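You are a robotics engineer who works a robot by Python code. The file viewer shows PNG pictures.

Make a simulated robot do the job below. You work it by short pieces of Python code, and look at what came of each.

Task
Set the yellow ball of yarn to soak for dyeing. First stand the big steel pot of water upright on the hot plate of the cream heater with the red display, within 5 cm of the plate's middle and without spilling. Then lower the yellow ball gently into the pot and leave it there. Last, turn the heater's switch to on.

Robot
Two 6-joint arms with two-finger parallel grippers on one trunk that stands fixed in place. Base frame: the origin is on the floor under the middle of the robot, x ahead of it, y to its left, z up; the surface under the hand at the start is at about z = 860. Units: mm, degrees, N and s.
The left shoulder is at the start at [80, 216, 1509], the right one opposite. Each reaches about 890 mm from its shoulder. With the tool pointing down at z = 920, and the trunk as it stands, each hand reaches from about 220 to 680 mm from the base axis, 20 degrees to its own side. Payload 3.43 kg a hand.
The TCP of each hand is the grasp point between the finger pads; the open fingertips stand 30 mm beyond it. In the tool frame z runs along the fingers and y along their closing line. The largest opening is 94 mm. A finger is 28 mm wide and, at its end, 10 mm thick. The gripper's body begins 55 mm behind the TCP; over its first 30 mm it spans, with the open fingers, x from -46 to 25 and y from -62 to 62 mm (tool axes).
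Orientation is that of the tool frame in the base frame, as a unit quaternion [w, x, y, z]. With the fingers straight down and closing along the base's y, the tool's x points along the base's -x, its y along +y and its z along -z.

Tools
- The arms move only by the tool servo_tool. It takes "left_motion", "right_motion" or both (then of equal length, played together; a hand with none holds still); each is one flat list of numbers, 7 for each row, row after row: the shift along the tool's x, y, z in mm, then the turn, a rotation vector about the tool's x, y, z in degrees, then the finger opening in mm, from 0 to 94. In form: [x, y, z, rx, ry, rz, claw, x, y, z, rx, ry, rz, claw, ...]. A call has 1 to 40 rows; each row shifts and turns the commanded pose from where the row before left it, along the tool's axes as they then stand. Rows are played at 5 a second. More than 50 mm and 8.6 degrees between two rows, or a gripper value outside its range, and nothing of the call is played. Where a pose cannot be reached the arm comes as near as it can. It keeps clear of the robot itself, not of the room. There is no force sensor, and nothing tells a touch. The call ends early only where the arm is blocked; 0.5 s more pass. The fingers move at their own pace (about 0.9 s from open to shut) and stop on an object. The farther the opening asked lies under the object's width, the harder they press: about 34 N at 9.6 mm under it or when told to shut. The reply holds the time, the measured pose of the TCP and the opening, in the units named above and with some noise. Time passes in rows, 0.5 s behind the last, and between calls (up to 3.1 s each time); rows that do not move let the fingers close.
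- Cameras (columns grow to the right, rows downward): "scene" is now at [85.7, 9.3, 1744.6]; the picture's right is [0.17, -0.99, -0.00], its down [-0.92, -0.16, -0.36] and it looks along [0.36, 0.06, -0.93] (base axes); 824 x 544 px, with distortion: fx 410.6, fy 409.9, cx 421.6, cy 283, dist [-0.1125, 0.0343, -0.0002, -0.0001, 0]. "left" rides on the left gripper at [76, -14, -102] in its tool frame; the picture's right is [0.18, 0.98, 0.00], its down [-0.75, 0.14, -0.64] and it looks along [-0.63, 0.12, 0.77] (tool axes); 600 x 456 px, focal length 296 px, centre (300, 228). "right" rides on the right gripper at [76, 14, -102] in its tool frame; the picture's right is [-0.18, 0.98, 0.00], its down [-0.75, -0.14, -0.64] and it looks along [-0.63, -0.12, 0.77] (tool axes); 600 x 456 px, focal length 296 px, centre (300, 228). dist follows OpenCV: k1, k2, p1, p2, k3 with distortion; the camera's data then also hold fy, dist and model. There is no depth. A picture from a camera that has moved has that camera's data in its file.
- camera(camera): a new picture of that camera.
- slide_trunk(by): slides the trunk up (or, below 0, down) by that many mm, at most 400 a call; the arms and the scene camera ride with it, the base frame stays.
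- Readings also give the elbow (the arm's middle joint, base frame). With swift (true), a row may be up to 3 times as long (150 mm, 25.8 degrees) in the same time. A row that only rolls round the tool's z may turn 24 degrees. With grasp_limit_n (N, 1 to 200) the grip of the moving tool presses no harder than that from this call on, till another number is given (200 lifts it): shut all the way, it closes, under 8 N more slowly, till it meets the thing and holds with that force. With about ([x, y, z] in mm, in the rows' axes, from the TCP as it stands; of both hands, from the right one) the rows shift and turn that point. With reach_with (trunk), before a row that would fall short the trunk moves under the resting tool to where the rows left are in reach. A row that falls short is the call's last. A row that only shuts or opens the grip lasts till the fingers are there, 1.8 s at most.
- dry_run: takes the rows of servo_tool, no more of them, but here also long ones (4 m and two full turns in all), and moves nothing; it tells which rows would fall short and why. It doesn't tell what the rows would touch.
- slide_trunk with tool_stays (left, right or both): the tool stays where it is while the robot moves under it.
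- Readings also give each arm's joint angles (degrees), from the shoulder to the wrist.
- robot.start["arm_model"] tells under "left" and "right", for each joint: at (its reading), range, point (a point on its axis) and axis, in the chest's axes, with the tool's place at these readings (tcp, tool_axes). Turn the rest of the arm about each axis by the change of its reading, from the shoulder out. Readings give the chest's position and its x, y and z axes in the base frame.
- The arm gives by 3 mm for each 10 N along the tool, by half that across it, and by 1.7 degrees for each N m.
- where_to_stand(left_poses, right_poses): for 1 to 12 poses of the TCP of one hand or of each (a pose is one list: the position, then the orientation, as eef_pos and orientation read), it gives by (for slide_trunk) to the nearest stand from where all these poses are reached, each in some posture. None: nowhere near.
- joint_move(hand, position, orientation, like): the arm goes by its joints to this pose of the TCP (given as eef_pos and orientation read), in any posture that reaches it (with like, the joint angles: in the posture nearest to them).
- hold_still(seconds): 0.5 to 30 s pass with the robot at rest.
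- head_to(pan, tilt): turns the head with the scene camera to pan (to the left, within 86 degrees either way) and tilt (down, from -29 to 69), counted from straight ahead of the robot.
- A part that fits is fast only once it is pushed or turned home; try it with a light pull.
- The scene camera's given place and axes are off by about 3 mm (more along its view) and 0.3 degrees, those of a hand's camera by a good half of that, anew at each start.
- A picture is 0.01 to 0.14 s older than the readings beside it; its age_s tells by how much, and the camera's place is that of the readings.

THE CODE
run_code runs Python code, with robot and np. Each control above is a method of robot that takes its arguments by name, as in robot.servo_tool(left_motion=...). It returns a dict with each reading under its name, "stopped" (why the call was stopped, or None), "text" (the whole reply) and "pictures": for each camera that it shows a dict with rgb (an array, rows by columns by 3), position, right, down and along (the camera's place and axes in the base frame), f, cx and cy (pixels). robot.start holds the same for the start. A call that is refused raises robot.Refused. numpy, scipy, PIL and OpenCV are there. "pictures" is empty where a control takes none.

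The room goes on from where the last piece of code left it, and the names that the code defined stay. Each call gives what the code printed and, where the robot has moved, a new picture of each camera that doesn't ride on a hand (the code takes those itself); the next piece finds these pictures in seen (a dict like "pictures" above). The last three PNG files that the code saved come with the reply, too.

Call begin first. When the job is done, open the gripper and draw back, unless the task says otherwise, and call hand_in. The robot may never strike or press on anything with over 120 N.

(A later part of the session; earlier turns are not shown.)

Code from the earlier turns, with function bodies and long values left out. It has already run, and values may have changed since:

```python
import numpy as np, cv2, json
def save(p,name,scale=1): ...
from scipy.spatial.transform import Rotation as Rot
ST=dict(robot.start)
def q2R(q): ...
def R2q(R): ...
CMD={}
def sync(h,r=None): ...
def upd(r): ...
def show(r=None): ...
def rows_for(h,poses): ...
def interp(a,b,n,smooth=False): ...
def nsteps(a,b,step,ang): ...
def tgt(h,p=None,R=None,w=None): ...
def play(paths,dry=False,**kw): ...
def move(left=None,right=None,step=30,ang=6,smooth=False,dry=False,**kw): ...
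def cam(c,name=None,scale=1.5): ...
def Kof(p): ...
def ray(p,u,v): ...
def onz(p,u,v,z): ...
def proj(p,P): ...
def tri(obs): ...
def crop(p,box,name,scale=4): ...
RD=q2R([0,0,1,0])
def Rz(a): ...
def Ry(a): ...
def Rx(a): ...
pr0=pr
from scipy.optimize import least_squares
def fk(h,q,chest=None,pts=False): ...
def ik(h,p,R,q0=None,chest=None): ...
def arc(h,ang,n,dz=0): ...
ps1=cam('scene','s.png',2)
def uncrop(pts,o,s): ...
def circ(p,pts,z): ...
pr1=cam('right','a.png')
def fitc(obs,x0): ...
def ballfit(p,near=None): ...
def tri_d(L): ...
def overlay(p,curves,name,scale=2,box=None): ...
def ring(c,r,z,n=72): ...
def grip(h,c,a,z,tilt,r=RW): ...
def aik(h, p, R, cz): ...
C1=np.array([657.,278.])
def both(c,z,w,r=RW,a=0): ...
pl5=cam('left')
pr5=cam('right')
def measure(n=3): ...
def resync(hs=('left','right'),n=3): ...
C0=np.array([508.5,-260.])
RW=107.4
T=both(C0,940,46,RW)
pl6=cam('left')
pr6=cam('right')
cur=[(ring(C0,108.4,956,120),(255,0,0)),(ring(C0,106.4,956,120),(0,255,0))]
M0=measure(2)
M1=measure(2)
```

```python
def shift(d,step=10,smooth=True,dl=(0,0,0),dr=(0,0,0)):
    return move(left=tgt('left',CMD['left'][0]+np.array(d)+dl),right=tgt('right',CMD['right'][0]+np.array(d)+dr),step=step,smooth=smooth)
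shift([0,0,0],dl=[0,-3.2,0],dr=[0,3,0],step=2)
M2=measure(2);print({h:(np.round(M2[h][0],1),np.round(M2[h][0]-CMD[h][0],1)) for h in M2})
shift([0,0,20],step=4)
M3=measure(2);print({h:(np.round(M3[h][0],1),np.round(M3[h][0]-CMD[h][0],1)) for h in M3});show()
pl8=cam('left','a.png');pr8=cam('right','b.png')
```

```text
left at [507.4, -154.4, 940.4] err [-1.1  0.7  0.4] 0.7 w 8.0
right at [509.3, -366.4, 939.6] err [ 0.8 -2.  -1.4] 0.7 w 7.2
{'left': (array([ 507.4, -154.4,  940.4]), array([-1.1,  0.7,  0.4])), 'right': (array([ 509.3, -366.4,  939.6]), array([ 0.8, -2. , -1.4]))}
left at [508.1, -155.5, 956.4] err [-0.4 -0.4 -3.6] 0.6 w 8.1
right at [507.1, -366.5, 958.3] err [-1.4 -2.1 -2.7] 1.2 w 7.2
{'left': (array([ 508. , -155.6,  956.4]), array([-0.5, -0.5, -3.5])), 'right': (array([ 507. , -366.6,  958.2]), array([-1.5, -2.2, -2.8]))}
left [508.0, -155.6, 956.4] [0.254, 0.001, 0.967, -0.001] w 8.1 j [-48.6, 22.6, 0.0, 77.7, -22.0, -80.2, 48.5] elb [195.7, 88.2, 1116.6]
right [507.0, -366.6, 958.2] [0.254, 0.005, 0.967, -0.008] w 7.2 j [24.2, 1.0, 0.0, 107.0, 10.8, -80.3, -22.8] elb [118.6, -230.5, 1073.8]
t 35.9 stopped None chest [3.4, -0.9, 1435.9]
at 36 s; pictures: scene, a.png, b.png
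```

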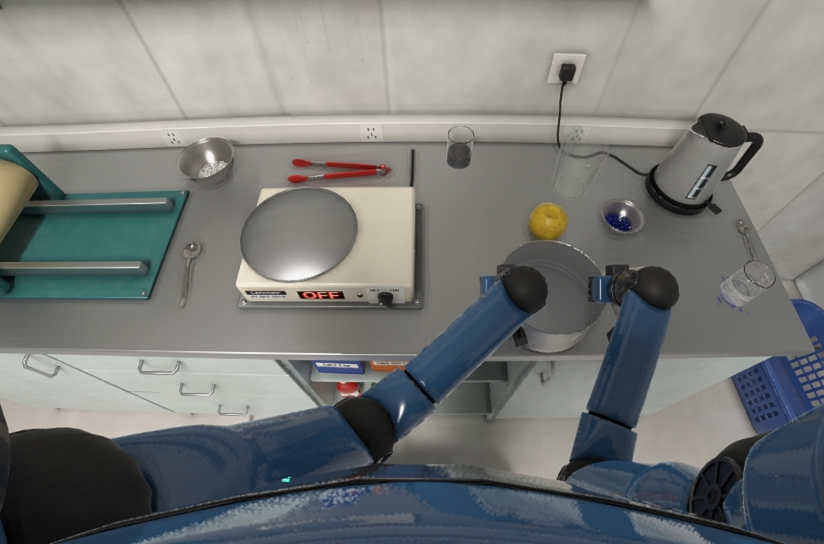

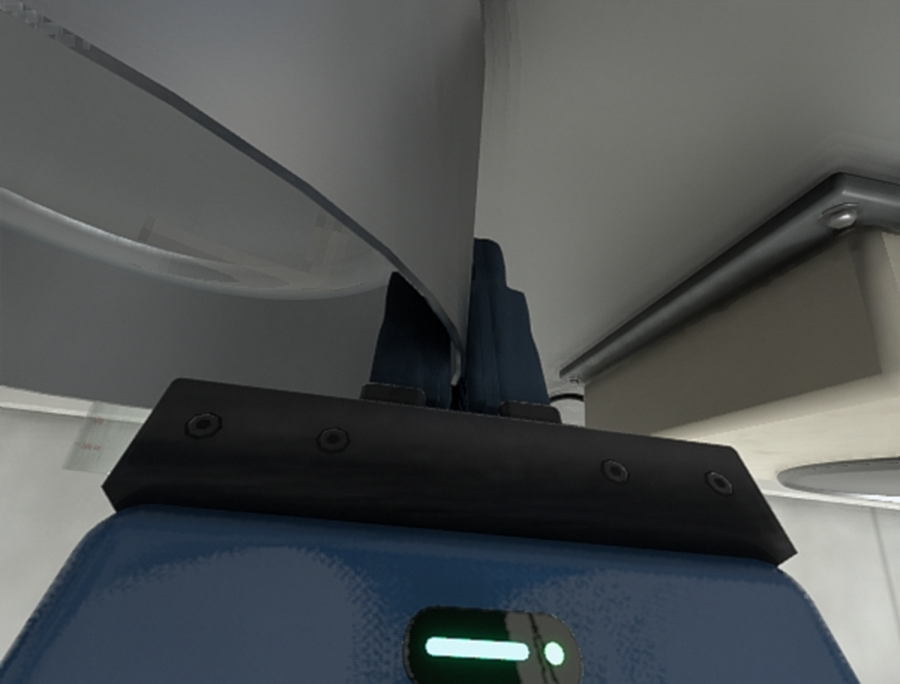

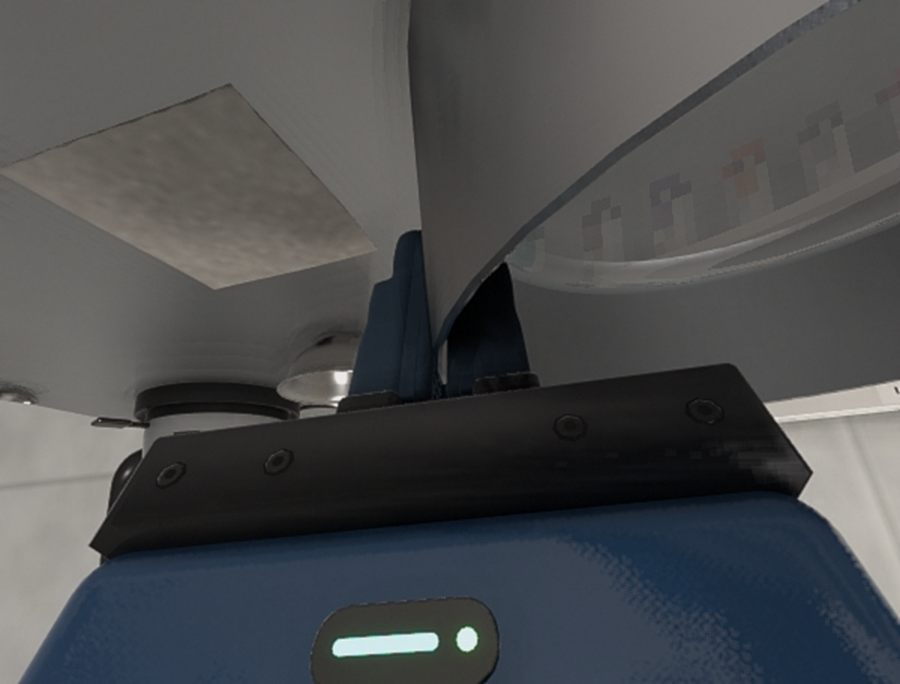

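```python
shift([0,0,113],step=10,dl=[0,0,1.5])
show()
pl9=cam('left','a.png');pr9=cam('right','b.png')
d=np.r_[C1-C0,0]
play({h:[tgt(h,CMD[h][0]+d*s) for s in np.linspace(.1,1,10)] for h in('left','right')},dry=True)
```

```text
left at [510.3, -155.0, 1069.9] err [ 1.8  0.1 -4.6] 0.5 w 8.1
right at [510.3, -365.9, 1070.6] err [ 1.8 -1.5 -3.4] 1.0 w 7.2
left [510.3, -155.0, 1069.9] [0.255, 0.0, 0.967, -0.002] w 8.1 j [-48.4, 26.8, 0.0, 91.9, -21.8, -97.3, 41.5] elb [209.1, 71.4, 1131.2]
right [510.3, -365.9, 1070.6] [0.256, 0.005, 0.967, -0.007] w 7.2 j [24.1, 7.9, 0.0, 120.5, 10.9, -100.4, -18.8] elb [160.4, -252.9, 1083.7]
t 40.0 stopped None chest [3.5, -0.8, 1435.9]
every row is in reach
at 40 s; pictures: scene, a.png, b.png
```

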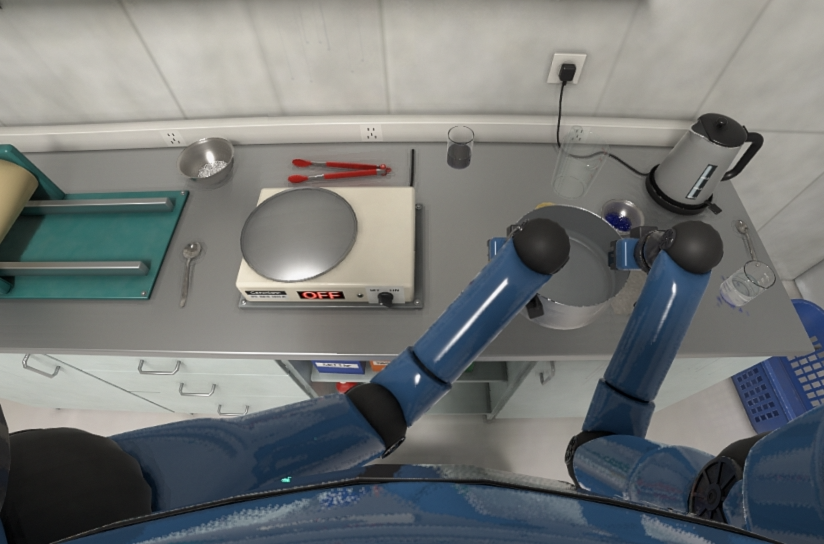

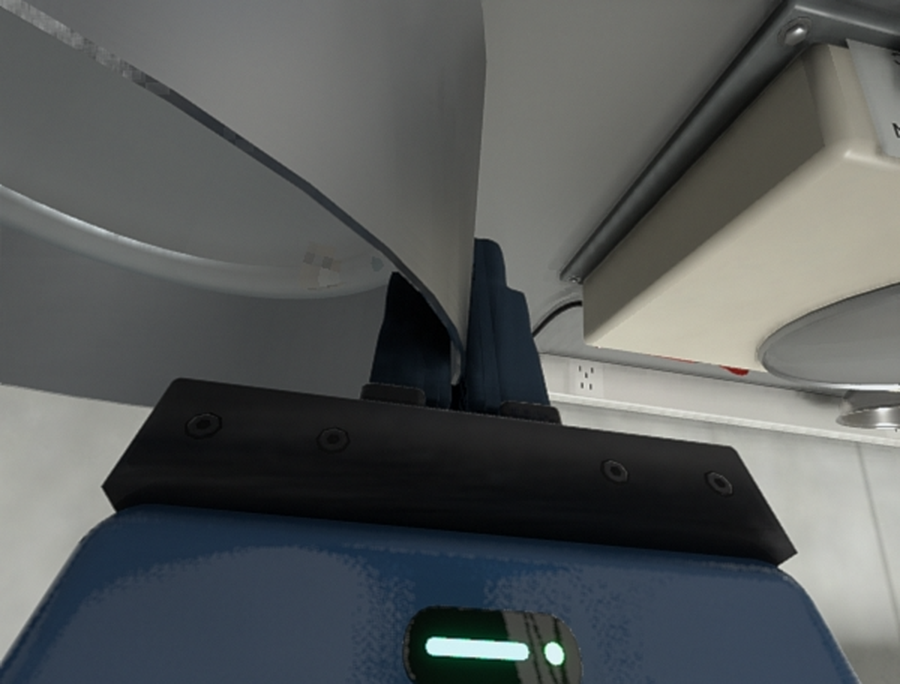

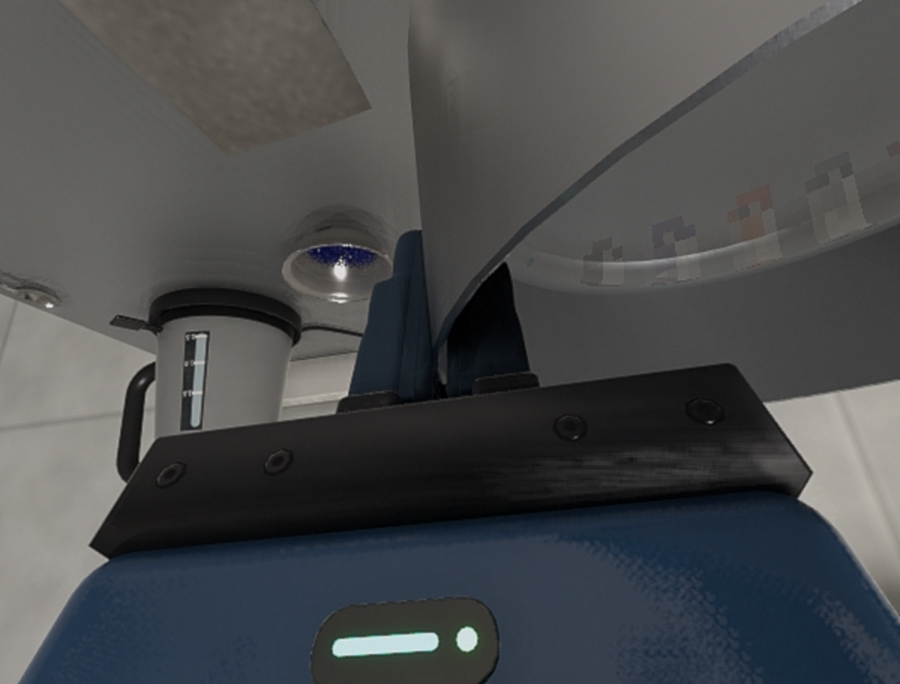

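```python
shift(d/2,step=14)
show()
cam('left','a.png');cam('right','b.png');
```

```text
left at [584.6, 114.5, 1071.1] err [ 1.9  0.6 -3.4] 0.5 w 8.0
right at [584.2, -96.0, 1071.2] err [ 1.5 -0.6 -2.8] 1.0 w 7.2
left [584.6, 114.5, 1071.1] [0.255, 0.0, 0.967, -0.002] w 8.0 j [-14.0, 15.4, 0.0, 109.9, -6.7, -96.2, 11.6] elb [209.3, 184.8, 1095.9]
right [584.2, -96.0, 1071.2] [0.255, 0.005, 0.967, -0.006] w 7.2 j [-17.0, 16.3, 0.0, 108.6, -9.2, -96.5, 14.2] elb [209.7, -174.8, 1096.5]
t 46.8 stopped None chest [3.0, -0.2, 1436.7]
at 47 s; pictures: scene, a.png, b.png
```

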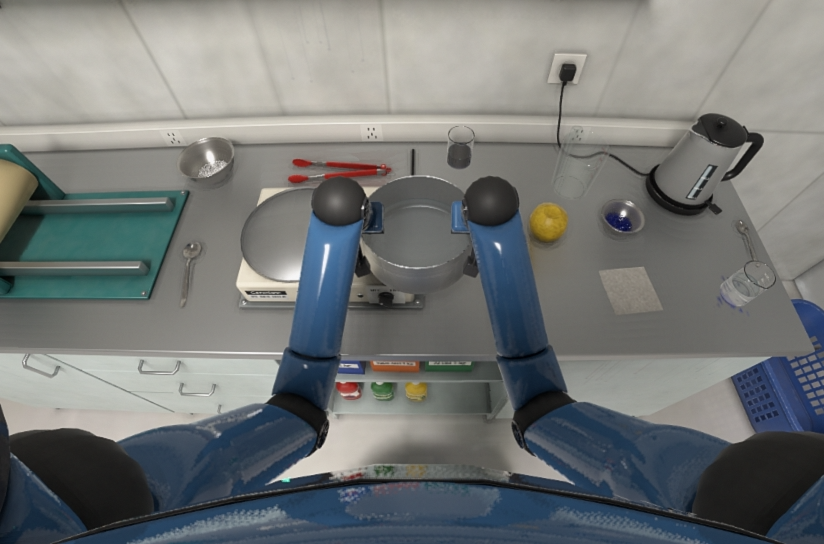

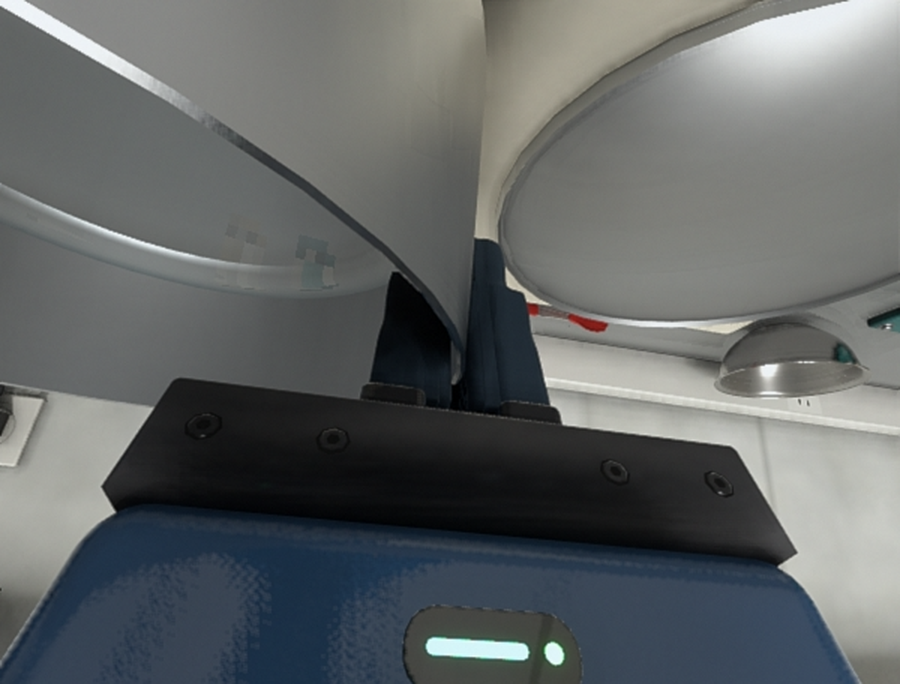

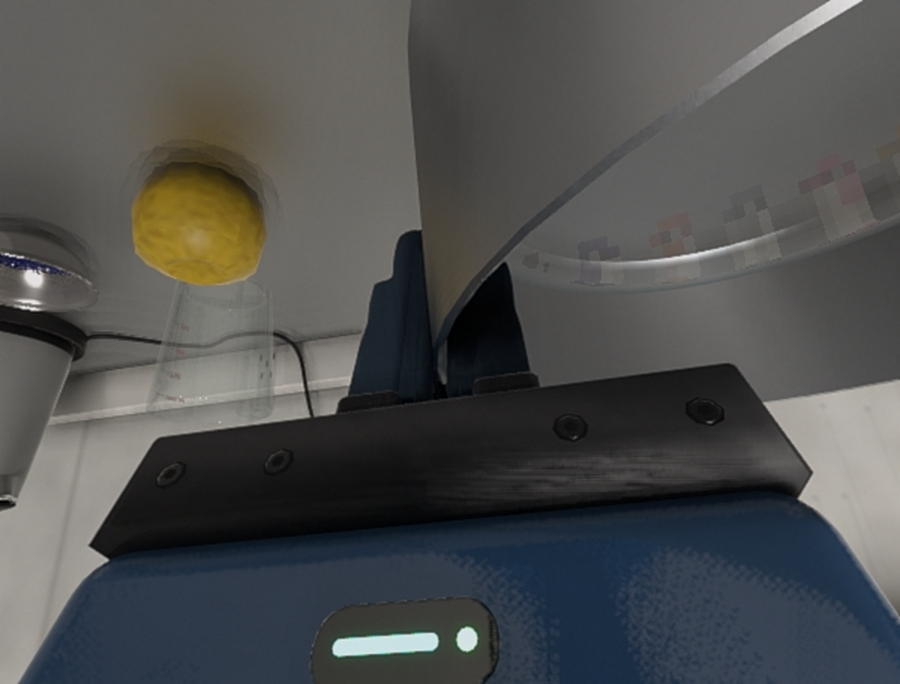

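```python
shift(d/2+[-2,0,0],step=14)
show()
pl10=cam('left','a.png');pr10=cam('right','b.png');
```

```text
left at [657.3, 384.8, 1071.6] err [ 2.3  1.9 -2.9] 0.4 w 7.8
right at [656.4, 172.6, 1068.3] err [ 1.4 -1.  -5.7] 0.8 w 7.2
left [657.3, 384.8, 1071.6] [0.258, -0.002, 0.966, -0.003] w 7.8 j [19.7, 28.1, 0.0, 90.0, 9.9, -89.6, -17.1] elb [268.7, 284.0, 1133.9]
right [656.4, 172.6, 1068.3] [0.255, 0.005, 0.967, -0.003] w 7.2 j [-39.5, 48.0, 0.0, 53.7, -19.2, -78.9, 40.0] elb [307.9, -27.8, 1219.2]
t 53.5 stopped None chest [3.2, 2.4, 1436.7]
at 54 s; pictures: scene, a.png, b.png
```

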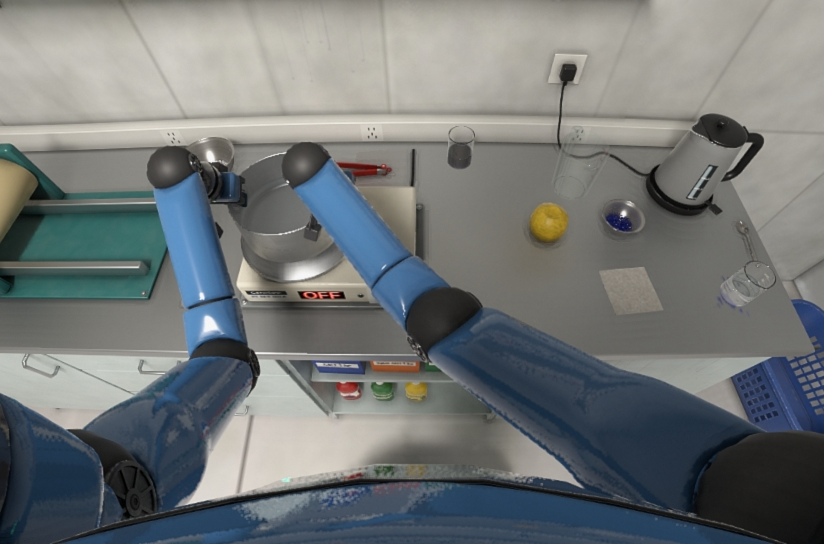

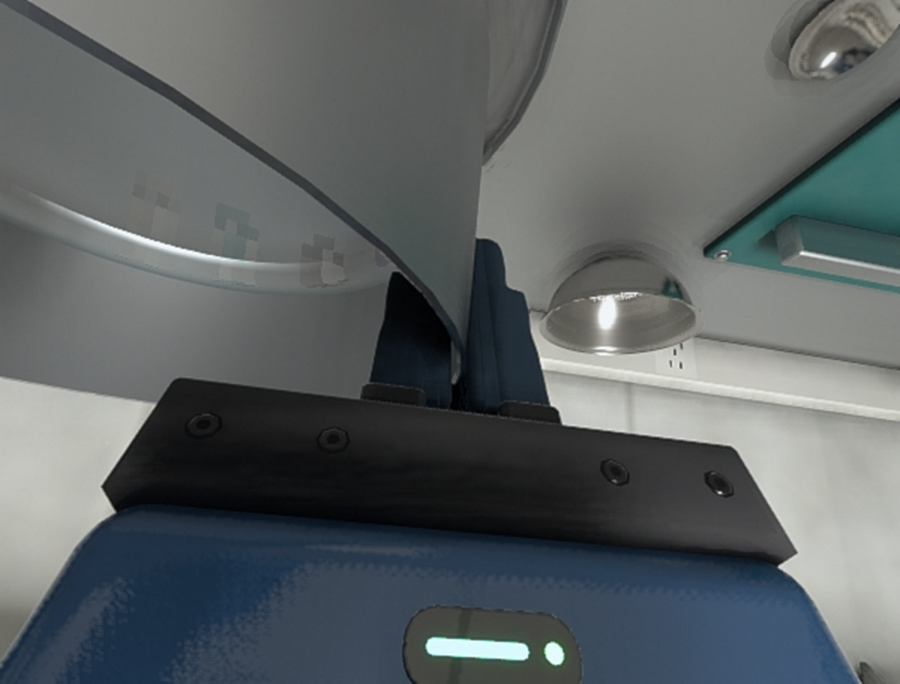

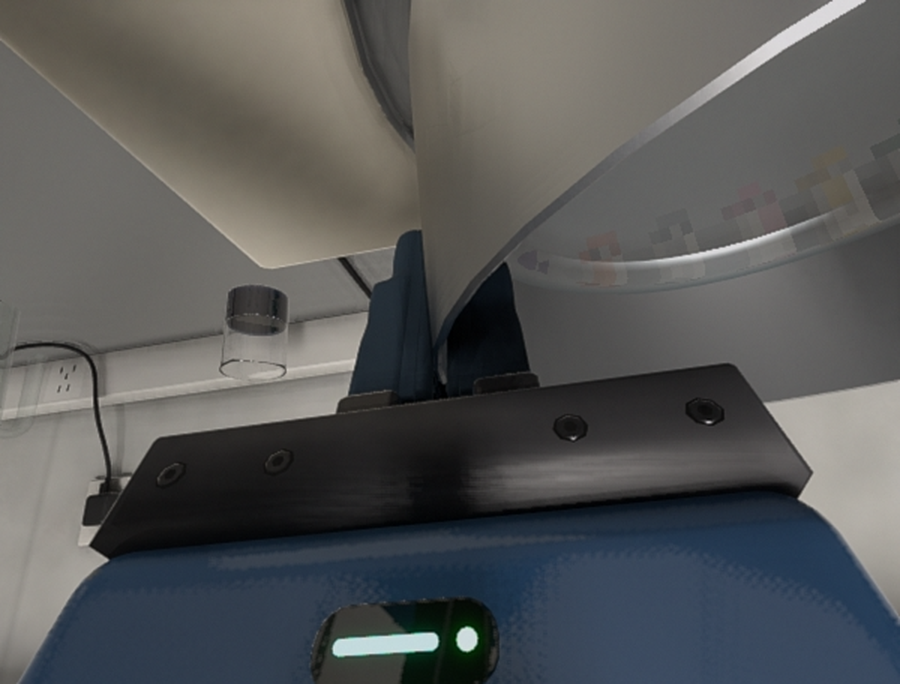

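```python
shift([0,0,-22],step=5,dl=[0,0,-2.5])
prev=None
for i in range(9):
    shift([0,0,-3],step=2)
    e=np.mean([ST[h+'_eef_pos'][2]-CMD[h][0][2] for h in('left','right')]);print(i,round(e,1))
    if e>0.5: break
show()
pl11=cam('left','a.png');pr11=cam('right','b.png');
```

```text
left at [655.9, 383.7, 1046.5] err [ 0.9  0.8 -3.5] 0.4 w 7.8
right at [656.2, 172.4, 1046.8] err [ 1.2 -1.2 -5.2] 1.1 w 7.2
left at [656.0, 385.0, 1043.9] err [ 1.   2.1 -3.1] 0.3 w 7.8
right at [655.9, 173.2, 1045.0] err [ 0.9 -0.4 -4. ] 1.0 w 7.2
0 -3.5
left at [657.0, 384.0, 1040.9] err [ 2.   1.1 -3.1] 0.4 w 7.8
right at [655.6, 173.1, 1040.0] err [ 0.6 -0.5 -6. ] 1.0 w 7.2
1 -4.5
left at [656.2, 383.9, 1037.5] err [ 1.2  1.  -3.5] 0.4 w 7.8
right at [656.3, 173.0, 1039.0] err [ 1.3 -0.6 -4. ] 1.1 w 7.2
2 -3.8
left at [656.4, 384.5, 1037.5] err [ 1.4  1.6 -0.5] 0.3 w 7.8
right at [656.8, 172.5, 1036.3] err [ 1.8 -1.1 -3.7] 1.1 w 7.2
3 -2.1
left at [656.5, 384.2, 1037.4] err [1.5 1.3 2.4] 0.1 w 7.8
right at [657.1, 172.5, 1034.5] err [ 2.1 -1.1 -2.5] 0.9 w 7.2
4 -0.0
left at [657.4, 383.8, 1034.9] err [2.4 0.9 2.9] 0.2 w 7.8
right at [656.0, 170.5, 1033.4] err [ 1.  -3.1 -0.6] 0.7 w 7.2
5 1.2
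left [657.4, 383.8, 1034.9] [0.258, -0.001, 0.966, -0.001] w 7.8 j [19.6, 26.5, 0.0, 85.6, 9.8, -83.9, -18.1] elb [262.4, 278.7, 1130.0]
right [656.0, 170.5, 1033.4] [0.258, 0.006, 0.966, -0.002] w 7.2 j [-39.4, 47.9, 0.0, 47.1, -19.8, -72.4, 42.3] elb [307.6, -28.3, 1221.0]
t 61.7 stopped None chest [0.8, -1.0, 1436.1]
at 62 s; pictures: scene, a.png, b.png
```

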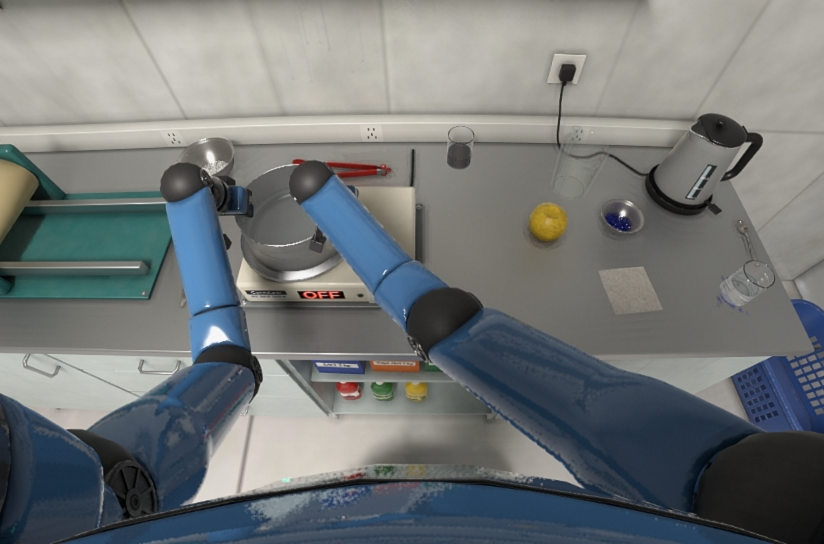

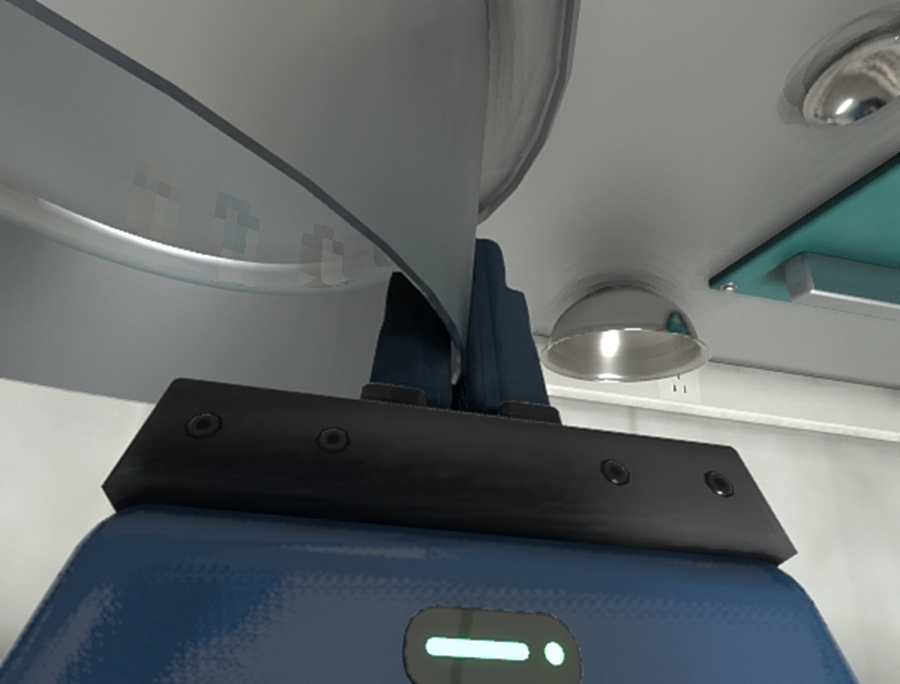

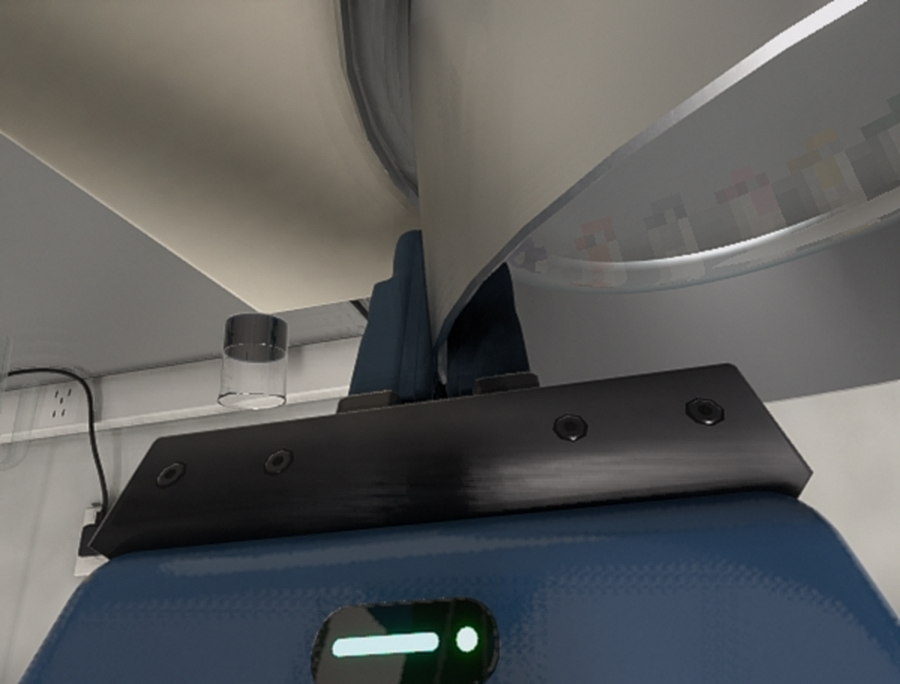

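```python
play({h:[tgt(h,w=w) for w in(6,10,14,20,30,40,40)] for h in('left','right')})
shift([0,0,80],step=12)
show()
cam('left','a.png');cam('right','b.png');
```

```text
left at [654.7, 382.0, 1030.2] err [-0.3 -0.9 -1.8] 0.1 w 39.9
right at [655.8, 173.3, 1031.5] err [ 0.8 -0.3 -2.5] 0.3 w 40.4
left at [656.8, 383.2, 1111.5] err [ 1.8  0.3 -0.5] 0.1 w 39.9
right at [654.2, 173.2, 1111.2] err [-0.8 -0.4 -2.8] 0.3 w 40.4
left [656.8, 383.2, 1111.5] [0.258, 0.0, 0.966, -0.001] w 39.9 j [19.5, 30.9, 0.0, 92.9, 9.7, -95.3, -16.1] elb [286.5, 287.1, 1145.4]
right [654.2, 173.2, 1111.2] [0.258, -0.002, 0.966, 0.001] w 40.4 j [-39.5, 49.2, 0.0, 58.5, -18.5, -84.1, 37.3] elb [310.3, -26.7, 1227.4]
t 66.8 stopped None chest [2.2, 0.7, 1437.4]
at 67 s; pictures: scene, a.png, b.png
```

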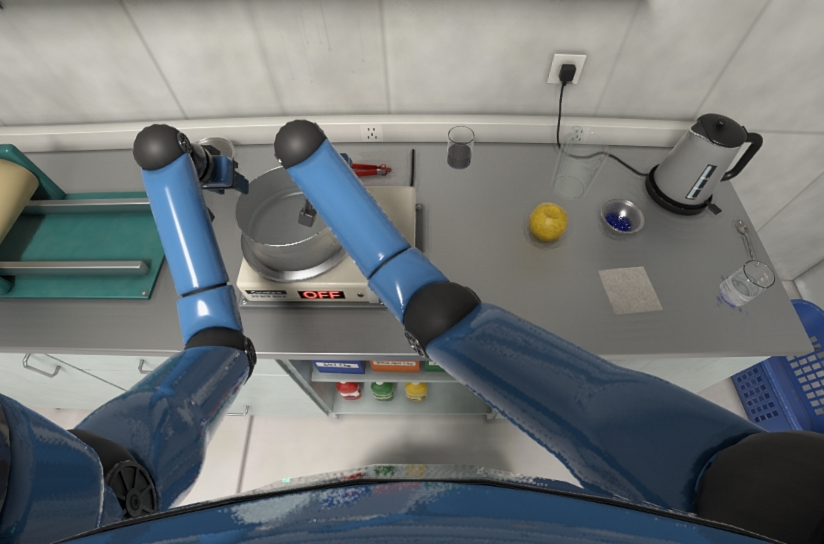

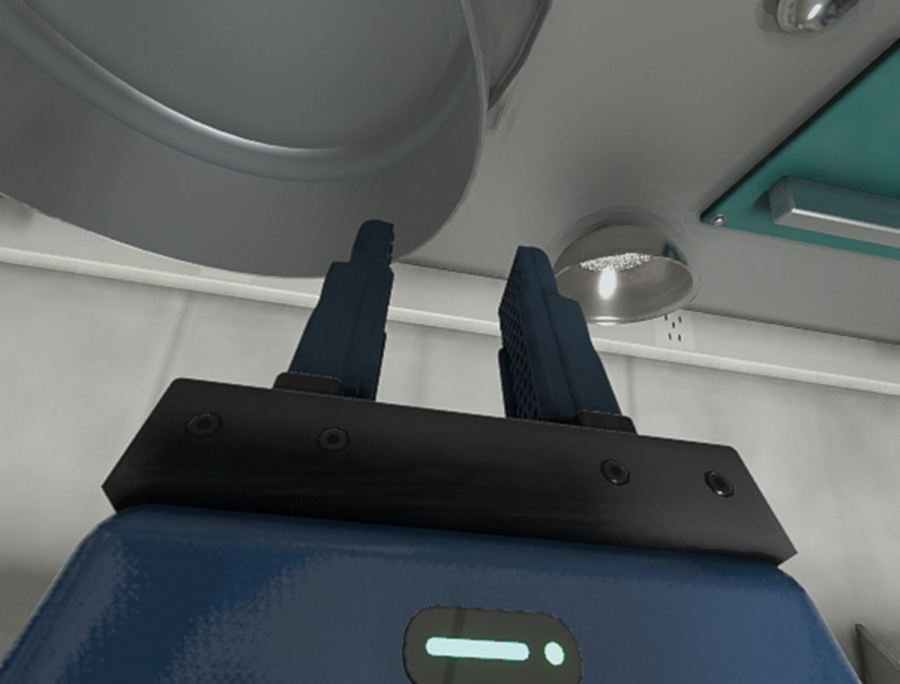

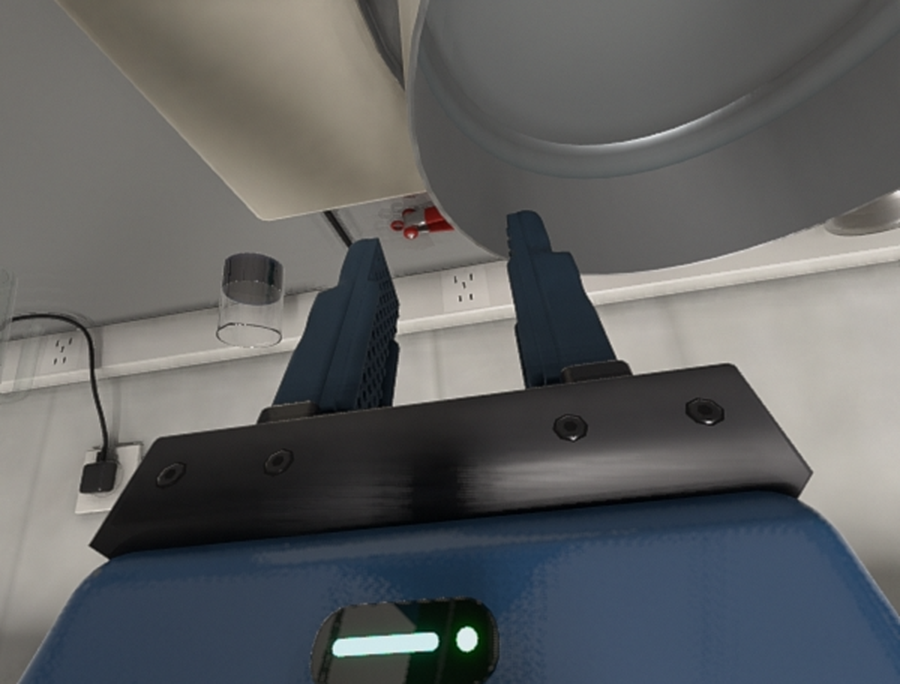

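```python
move(left=tgt('left',[600,520,1120],Rz(25)@Ry(-30)@RD,94),right=tgt('right',[620,-60,1110],w=94),step=30)
move(right=tgt('right',[660,-300,1020],Rz(-8)@Ry(-20)@RD,94),step=30)
pb1=cam('right','a.png',2)
ps2=cam('scene');crop(ps2,(220,140,440,320),'b.png',5);show()
```

```text
left at [599.9, 518.8, 1117.9] err [-0.1 -1.2 -2.1] 0.4 w 93.9
right at [620.4, -61.7, 1109.2] err [ 0.4 -1.7 -0.8] 0.4 w 94.0
right at [658.6, -304.1, 1018.7] err [-1.4 -4.1 -1.3] 0.2 w 94.0
left [599.7, 519.0, 1119.2] [0.251, -0.209, 0.943, 0.054] w 93.9 j [31.4, 31.3, 0.0, 93.6, 3.4, -95.4, -5.2] elb [267.7, 332.1, 1146.4]
right [658.6, -304.1, 1018.7] [0.172, 0.067, 0.983, -0.012] w 94.0 j [8.7, 28.4, 0.0, 82.1, 0.2, -90.6, -0.8] elb [284.0, -247.7, 1134.0]
t 71.0 stopped None chest [1.5, -0.4, 1436.1]
at 71 s; pictures: scene, a.png, b.png
```

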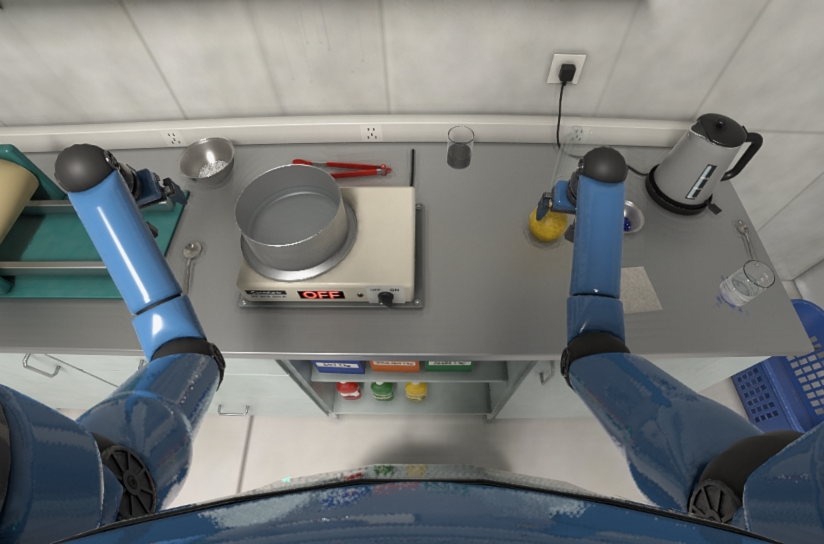

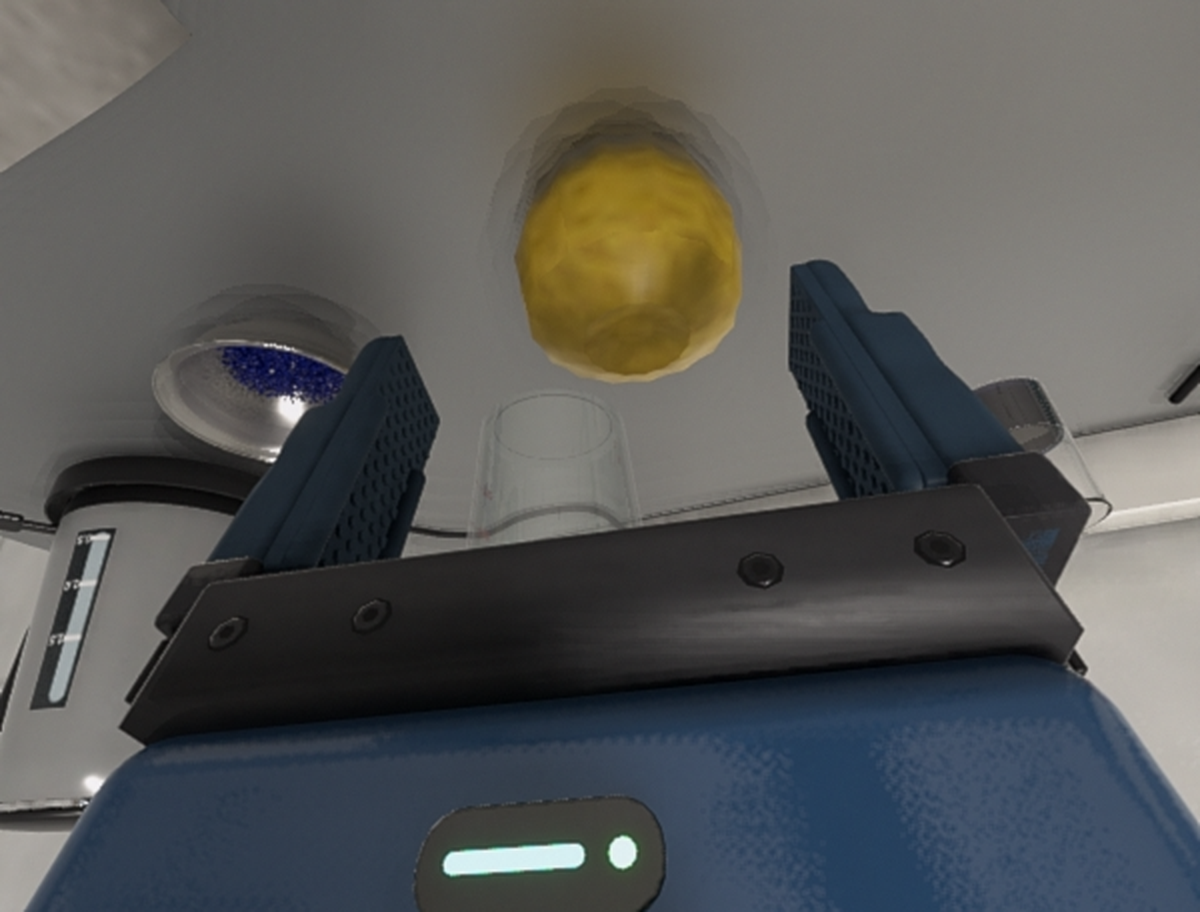

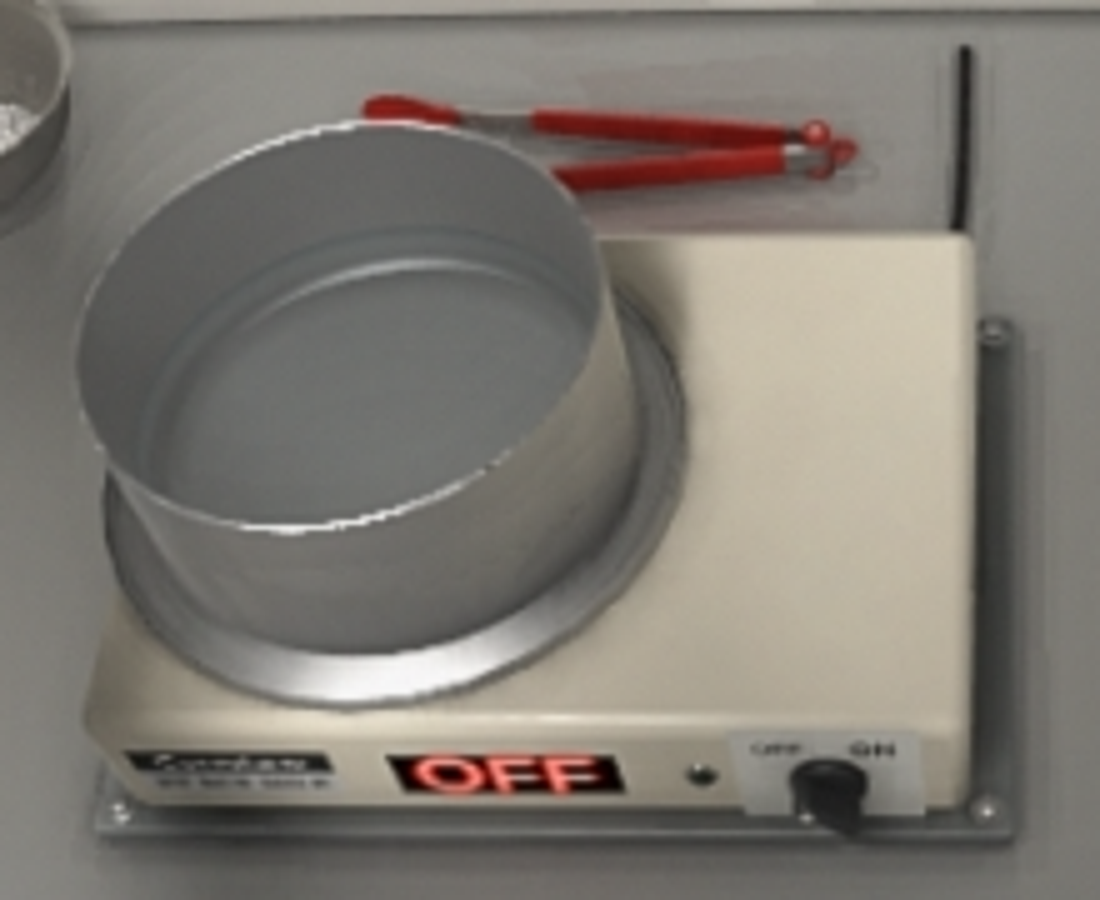

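```python
move(right=tgt('right',[735,-310,1010],Rz(-8)@Ry(-12)@RD,94),dry=True)
r=upd(robot.slide_trunk(by=-90,tool_stays='both'));show()
resync(n=1)
move(right=tgt('right',[725,-310,990],Rz(-8)@Ry(-8)@RD,94),step=20)
pb2=cam('right','a.png',2)
def contour(p):
    hsv=cv2.cvtColor(cv2.GaussianBlur(p['rgb'],(3,3),0),cv2.COLOR_RGB2HSV)
    m=((hsv[...,0]>15)&(hsv[...,0]<35)&(hsv[...,1]>120)&(hsv[...,2]>40)).astype(np.uint8)
    cs,_=cv2.findContours(m,cv2.RETR_EXTERNAL,cv2.CHAIN_APPROX_NONE)
    return max(cs,key=cv2.contourArea)[:,0]
def fitell(views,x0):
    data=[(np.array(p['position']),np.array([ray(p,u,v) for u,v in contour(p)]),p['f']) for p in views]
    def f(x):
        S=np.array([x[3],x[3],x[4]]);out=[]
        for o,D,ff in data:
            oo=(o-x[:3])/S;DD=D/S;DD/=np.linalg.norm(DD,axis=1)[:,None]
            out.append((np.linalg.norm(np.cross(oo,DD),axis=1)-1)*x[3]+.5*np.linalg.norm(o-x[:3])/ff)
        return np.concatenate(out)
    s=least_squares(f,x0,loss='soft_l1');return np.round(s.x,1),np.round(np.std(s.fun),2)
print(fitell([pr0,pb1,pb2],[724,-307,898,44,44]))
print(fitell([pr0,pr1,pb1,pb2,ps1],[724,-307,898,44,44]))
show()
```

```text
every row is in reach
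left [601.1, 518.8, 1118.5] [0.251, -0.209, 0.943, 0.054] w 93.9 j [31.4, 39.6, 0.0, 97.9, 3.6, -107.8, -4.4] elb [301.5, 350.3, 1090.3]
right [660.5, -301.8, 1018.5] [0.174, 0.067, 0.982, -0.012] w 94.0 j [8.5, 33.8, 0.0, 90.4, 0.1, -104.2, -0.7] elb [310.6, -249.4, 1064.5]
t 72.8 stopped None chest [0.5, -0.6, 1344.1]
left offset [ 1.9 -0.6 -1.9]
right offset [-0.8 -2.3 -1.7]
right at [725.0, -310.6, 990.0] err [ 0.  -0.6  0. ] 0.4 w 94.0
(array([ 722.9, -303.8,  902.6,   45. ,   43.1]), np.float64(1.2))
(array([ 723.6, -304.5,  900.8,   45.4,   42.9]), np.float64(1.59))
left [601.6, 519.5, 1117.8] [0.251, -0.21, 0.943, 0.053] w 93.9 j [31.4, 39.5, 0.0, 97.8, 3.6, -107.7, -4.4] elb [301.4, 349.6, 1090.6]
right [725.0, -310.6, 990.0] [0.066, 0.07, 0.995, -0.006] w 94.0 j [8.4, 51.7, 0.0, 52.7, -0.1, -96.7, -0.4] elb [385.9, -260.1, 1151.4]
t 74.7 stopped None chest [0.3, -0.5, 1344.1]
at 75 s; pictures: scene, a.png
```

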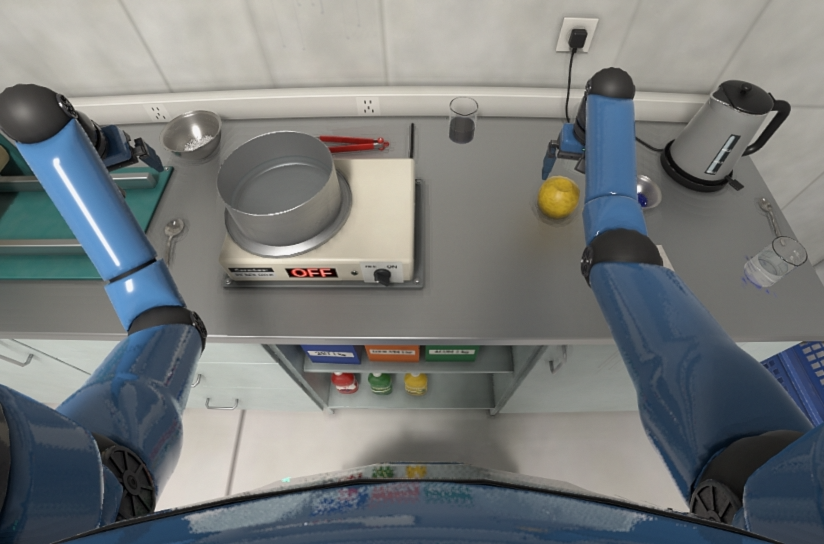

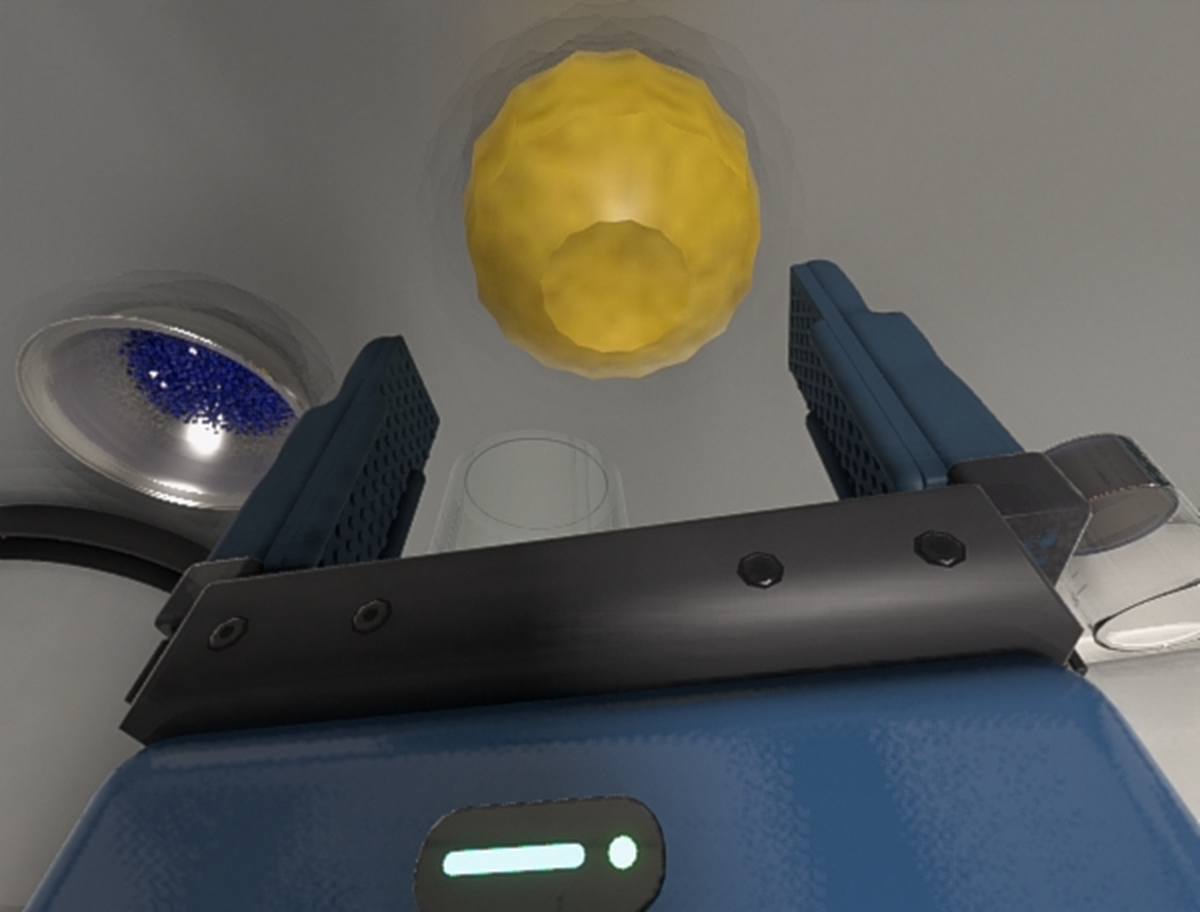

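```python
BALL=np.array([723.,-304.,902.])
Rb=Rz(-8)@Ry(-12)@RD
move(right=tgt('right',BALL-Rb[:,2]*62,Rb,94),step=10)
def toolpose(h): return np.array(ST[h+'_eef_pos']),q2R(ST[h+'_orientation'])
def ball_in_tool(h,p,r=44.7):
    d,a=ballfit(p);tp,tR=toolpose(h)
    X=np.array(p['position'])+d*r/np.sin(a)
    return np.round(X,1),np.round(tR.T@(X-tp),1)
def finger_curves(h,w):
    tp,tR=toolpose(h);cur=[]
    for s in(-1,1):
        P=[[x,s*w/2,z] for x in(-14,14) for z in np.linspace(-30,30,21)]+[[x,s*w/2,30] for x in np.linspace(-14,14,8)]
        cur.append((np.array(P)@tR.T+tp,(255,0,0)))
    return cur
pb3=cam('right')
print(ball_in_tool('right',pb3), fitell([pb1,pb2,pb3],[724,-307,898,44,44]))
overlay(pb3,finger_curves('right',94),'a.png',3,(130,20,470,290))
```

```text
right at [709.6, -301.6, 962.6] err [-0.6  0.6 -0. ] 0.1 w 94.0
(array([ 725.9, -302.9,  897.1]), array([-2.4,  0.9, 67.5])) (array([ 723.5, -303.1,  901.4,   45. ,   42.4]), np.float64(1.07))
at 76 s; pictures: scene, a.png
```

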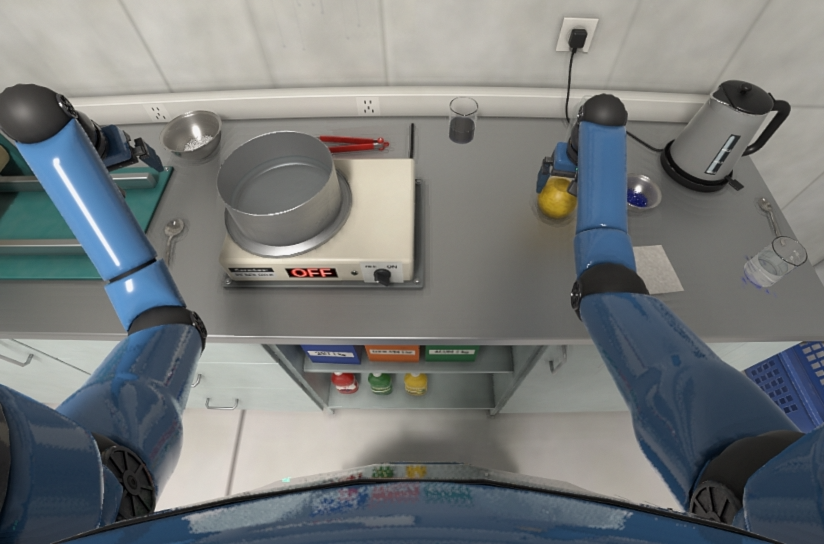

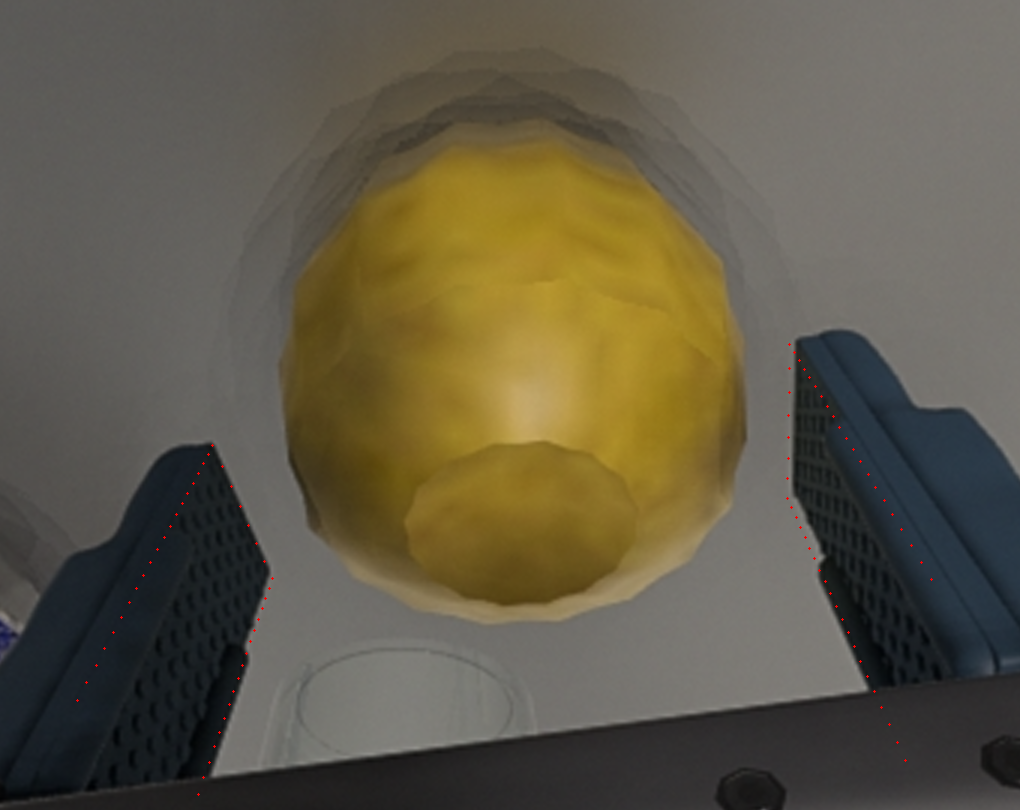

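```python
BALL=np.array([723.5,-303.3,901.5])
move(right=tgt('right',BALL-Rb[:,2]*35,Rb,94),step=5)
pb4=cam('right');print(ball_in_tool('right',pb4))
overlay(pb4,finger_curves('right',94),'a.png',3,(130,20,470,290))
```

```text
right at [716.3, -304.0, 937.4] err [ 0.  -1.7  1.7] 0.2 w 94.0
(array([ 725.3, -302.3,  895.5]), array([ 0.1,  2.9, 42.8]))
at 77 s; pictures: scene, a.png
```

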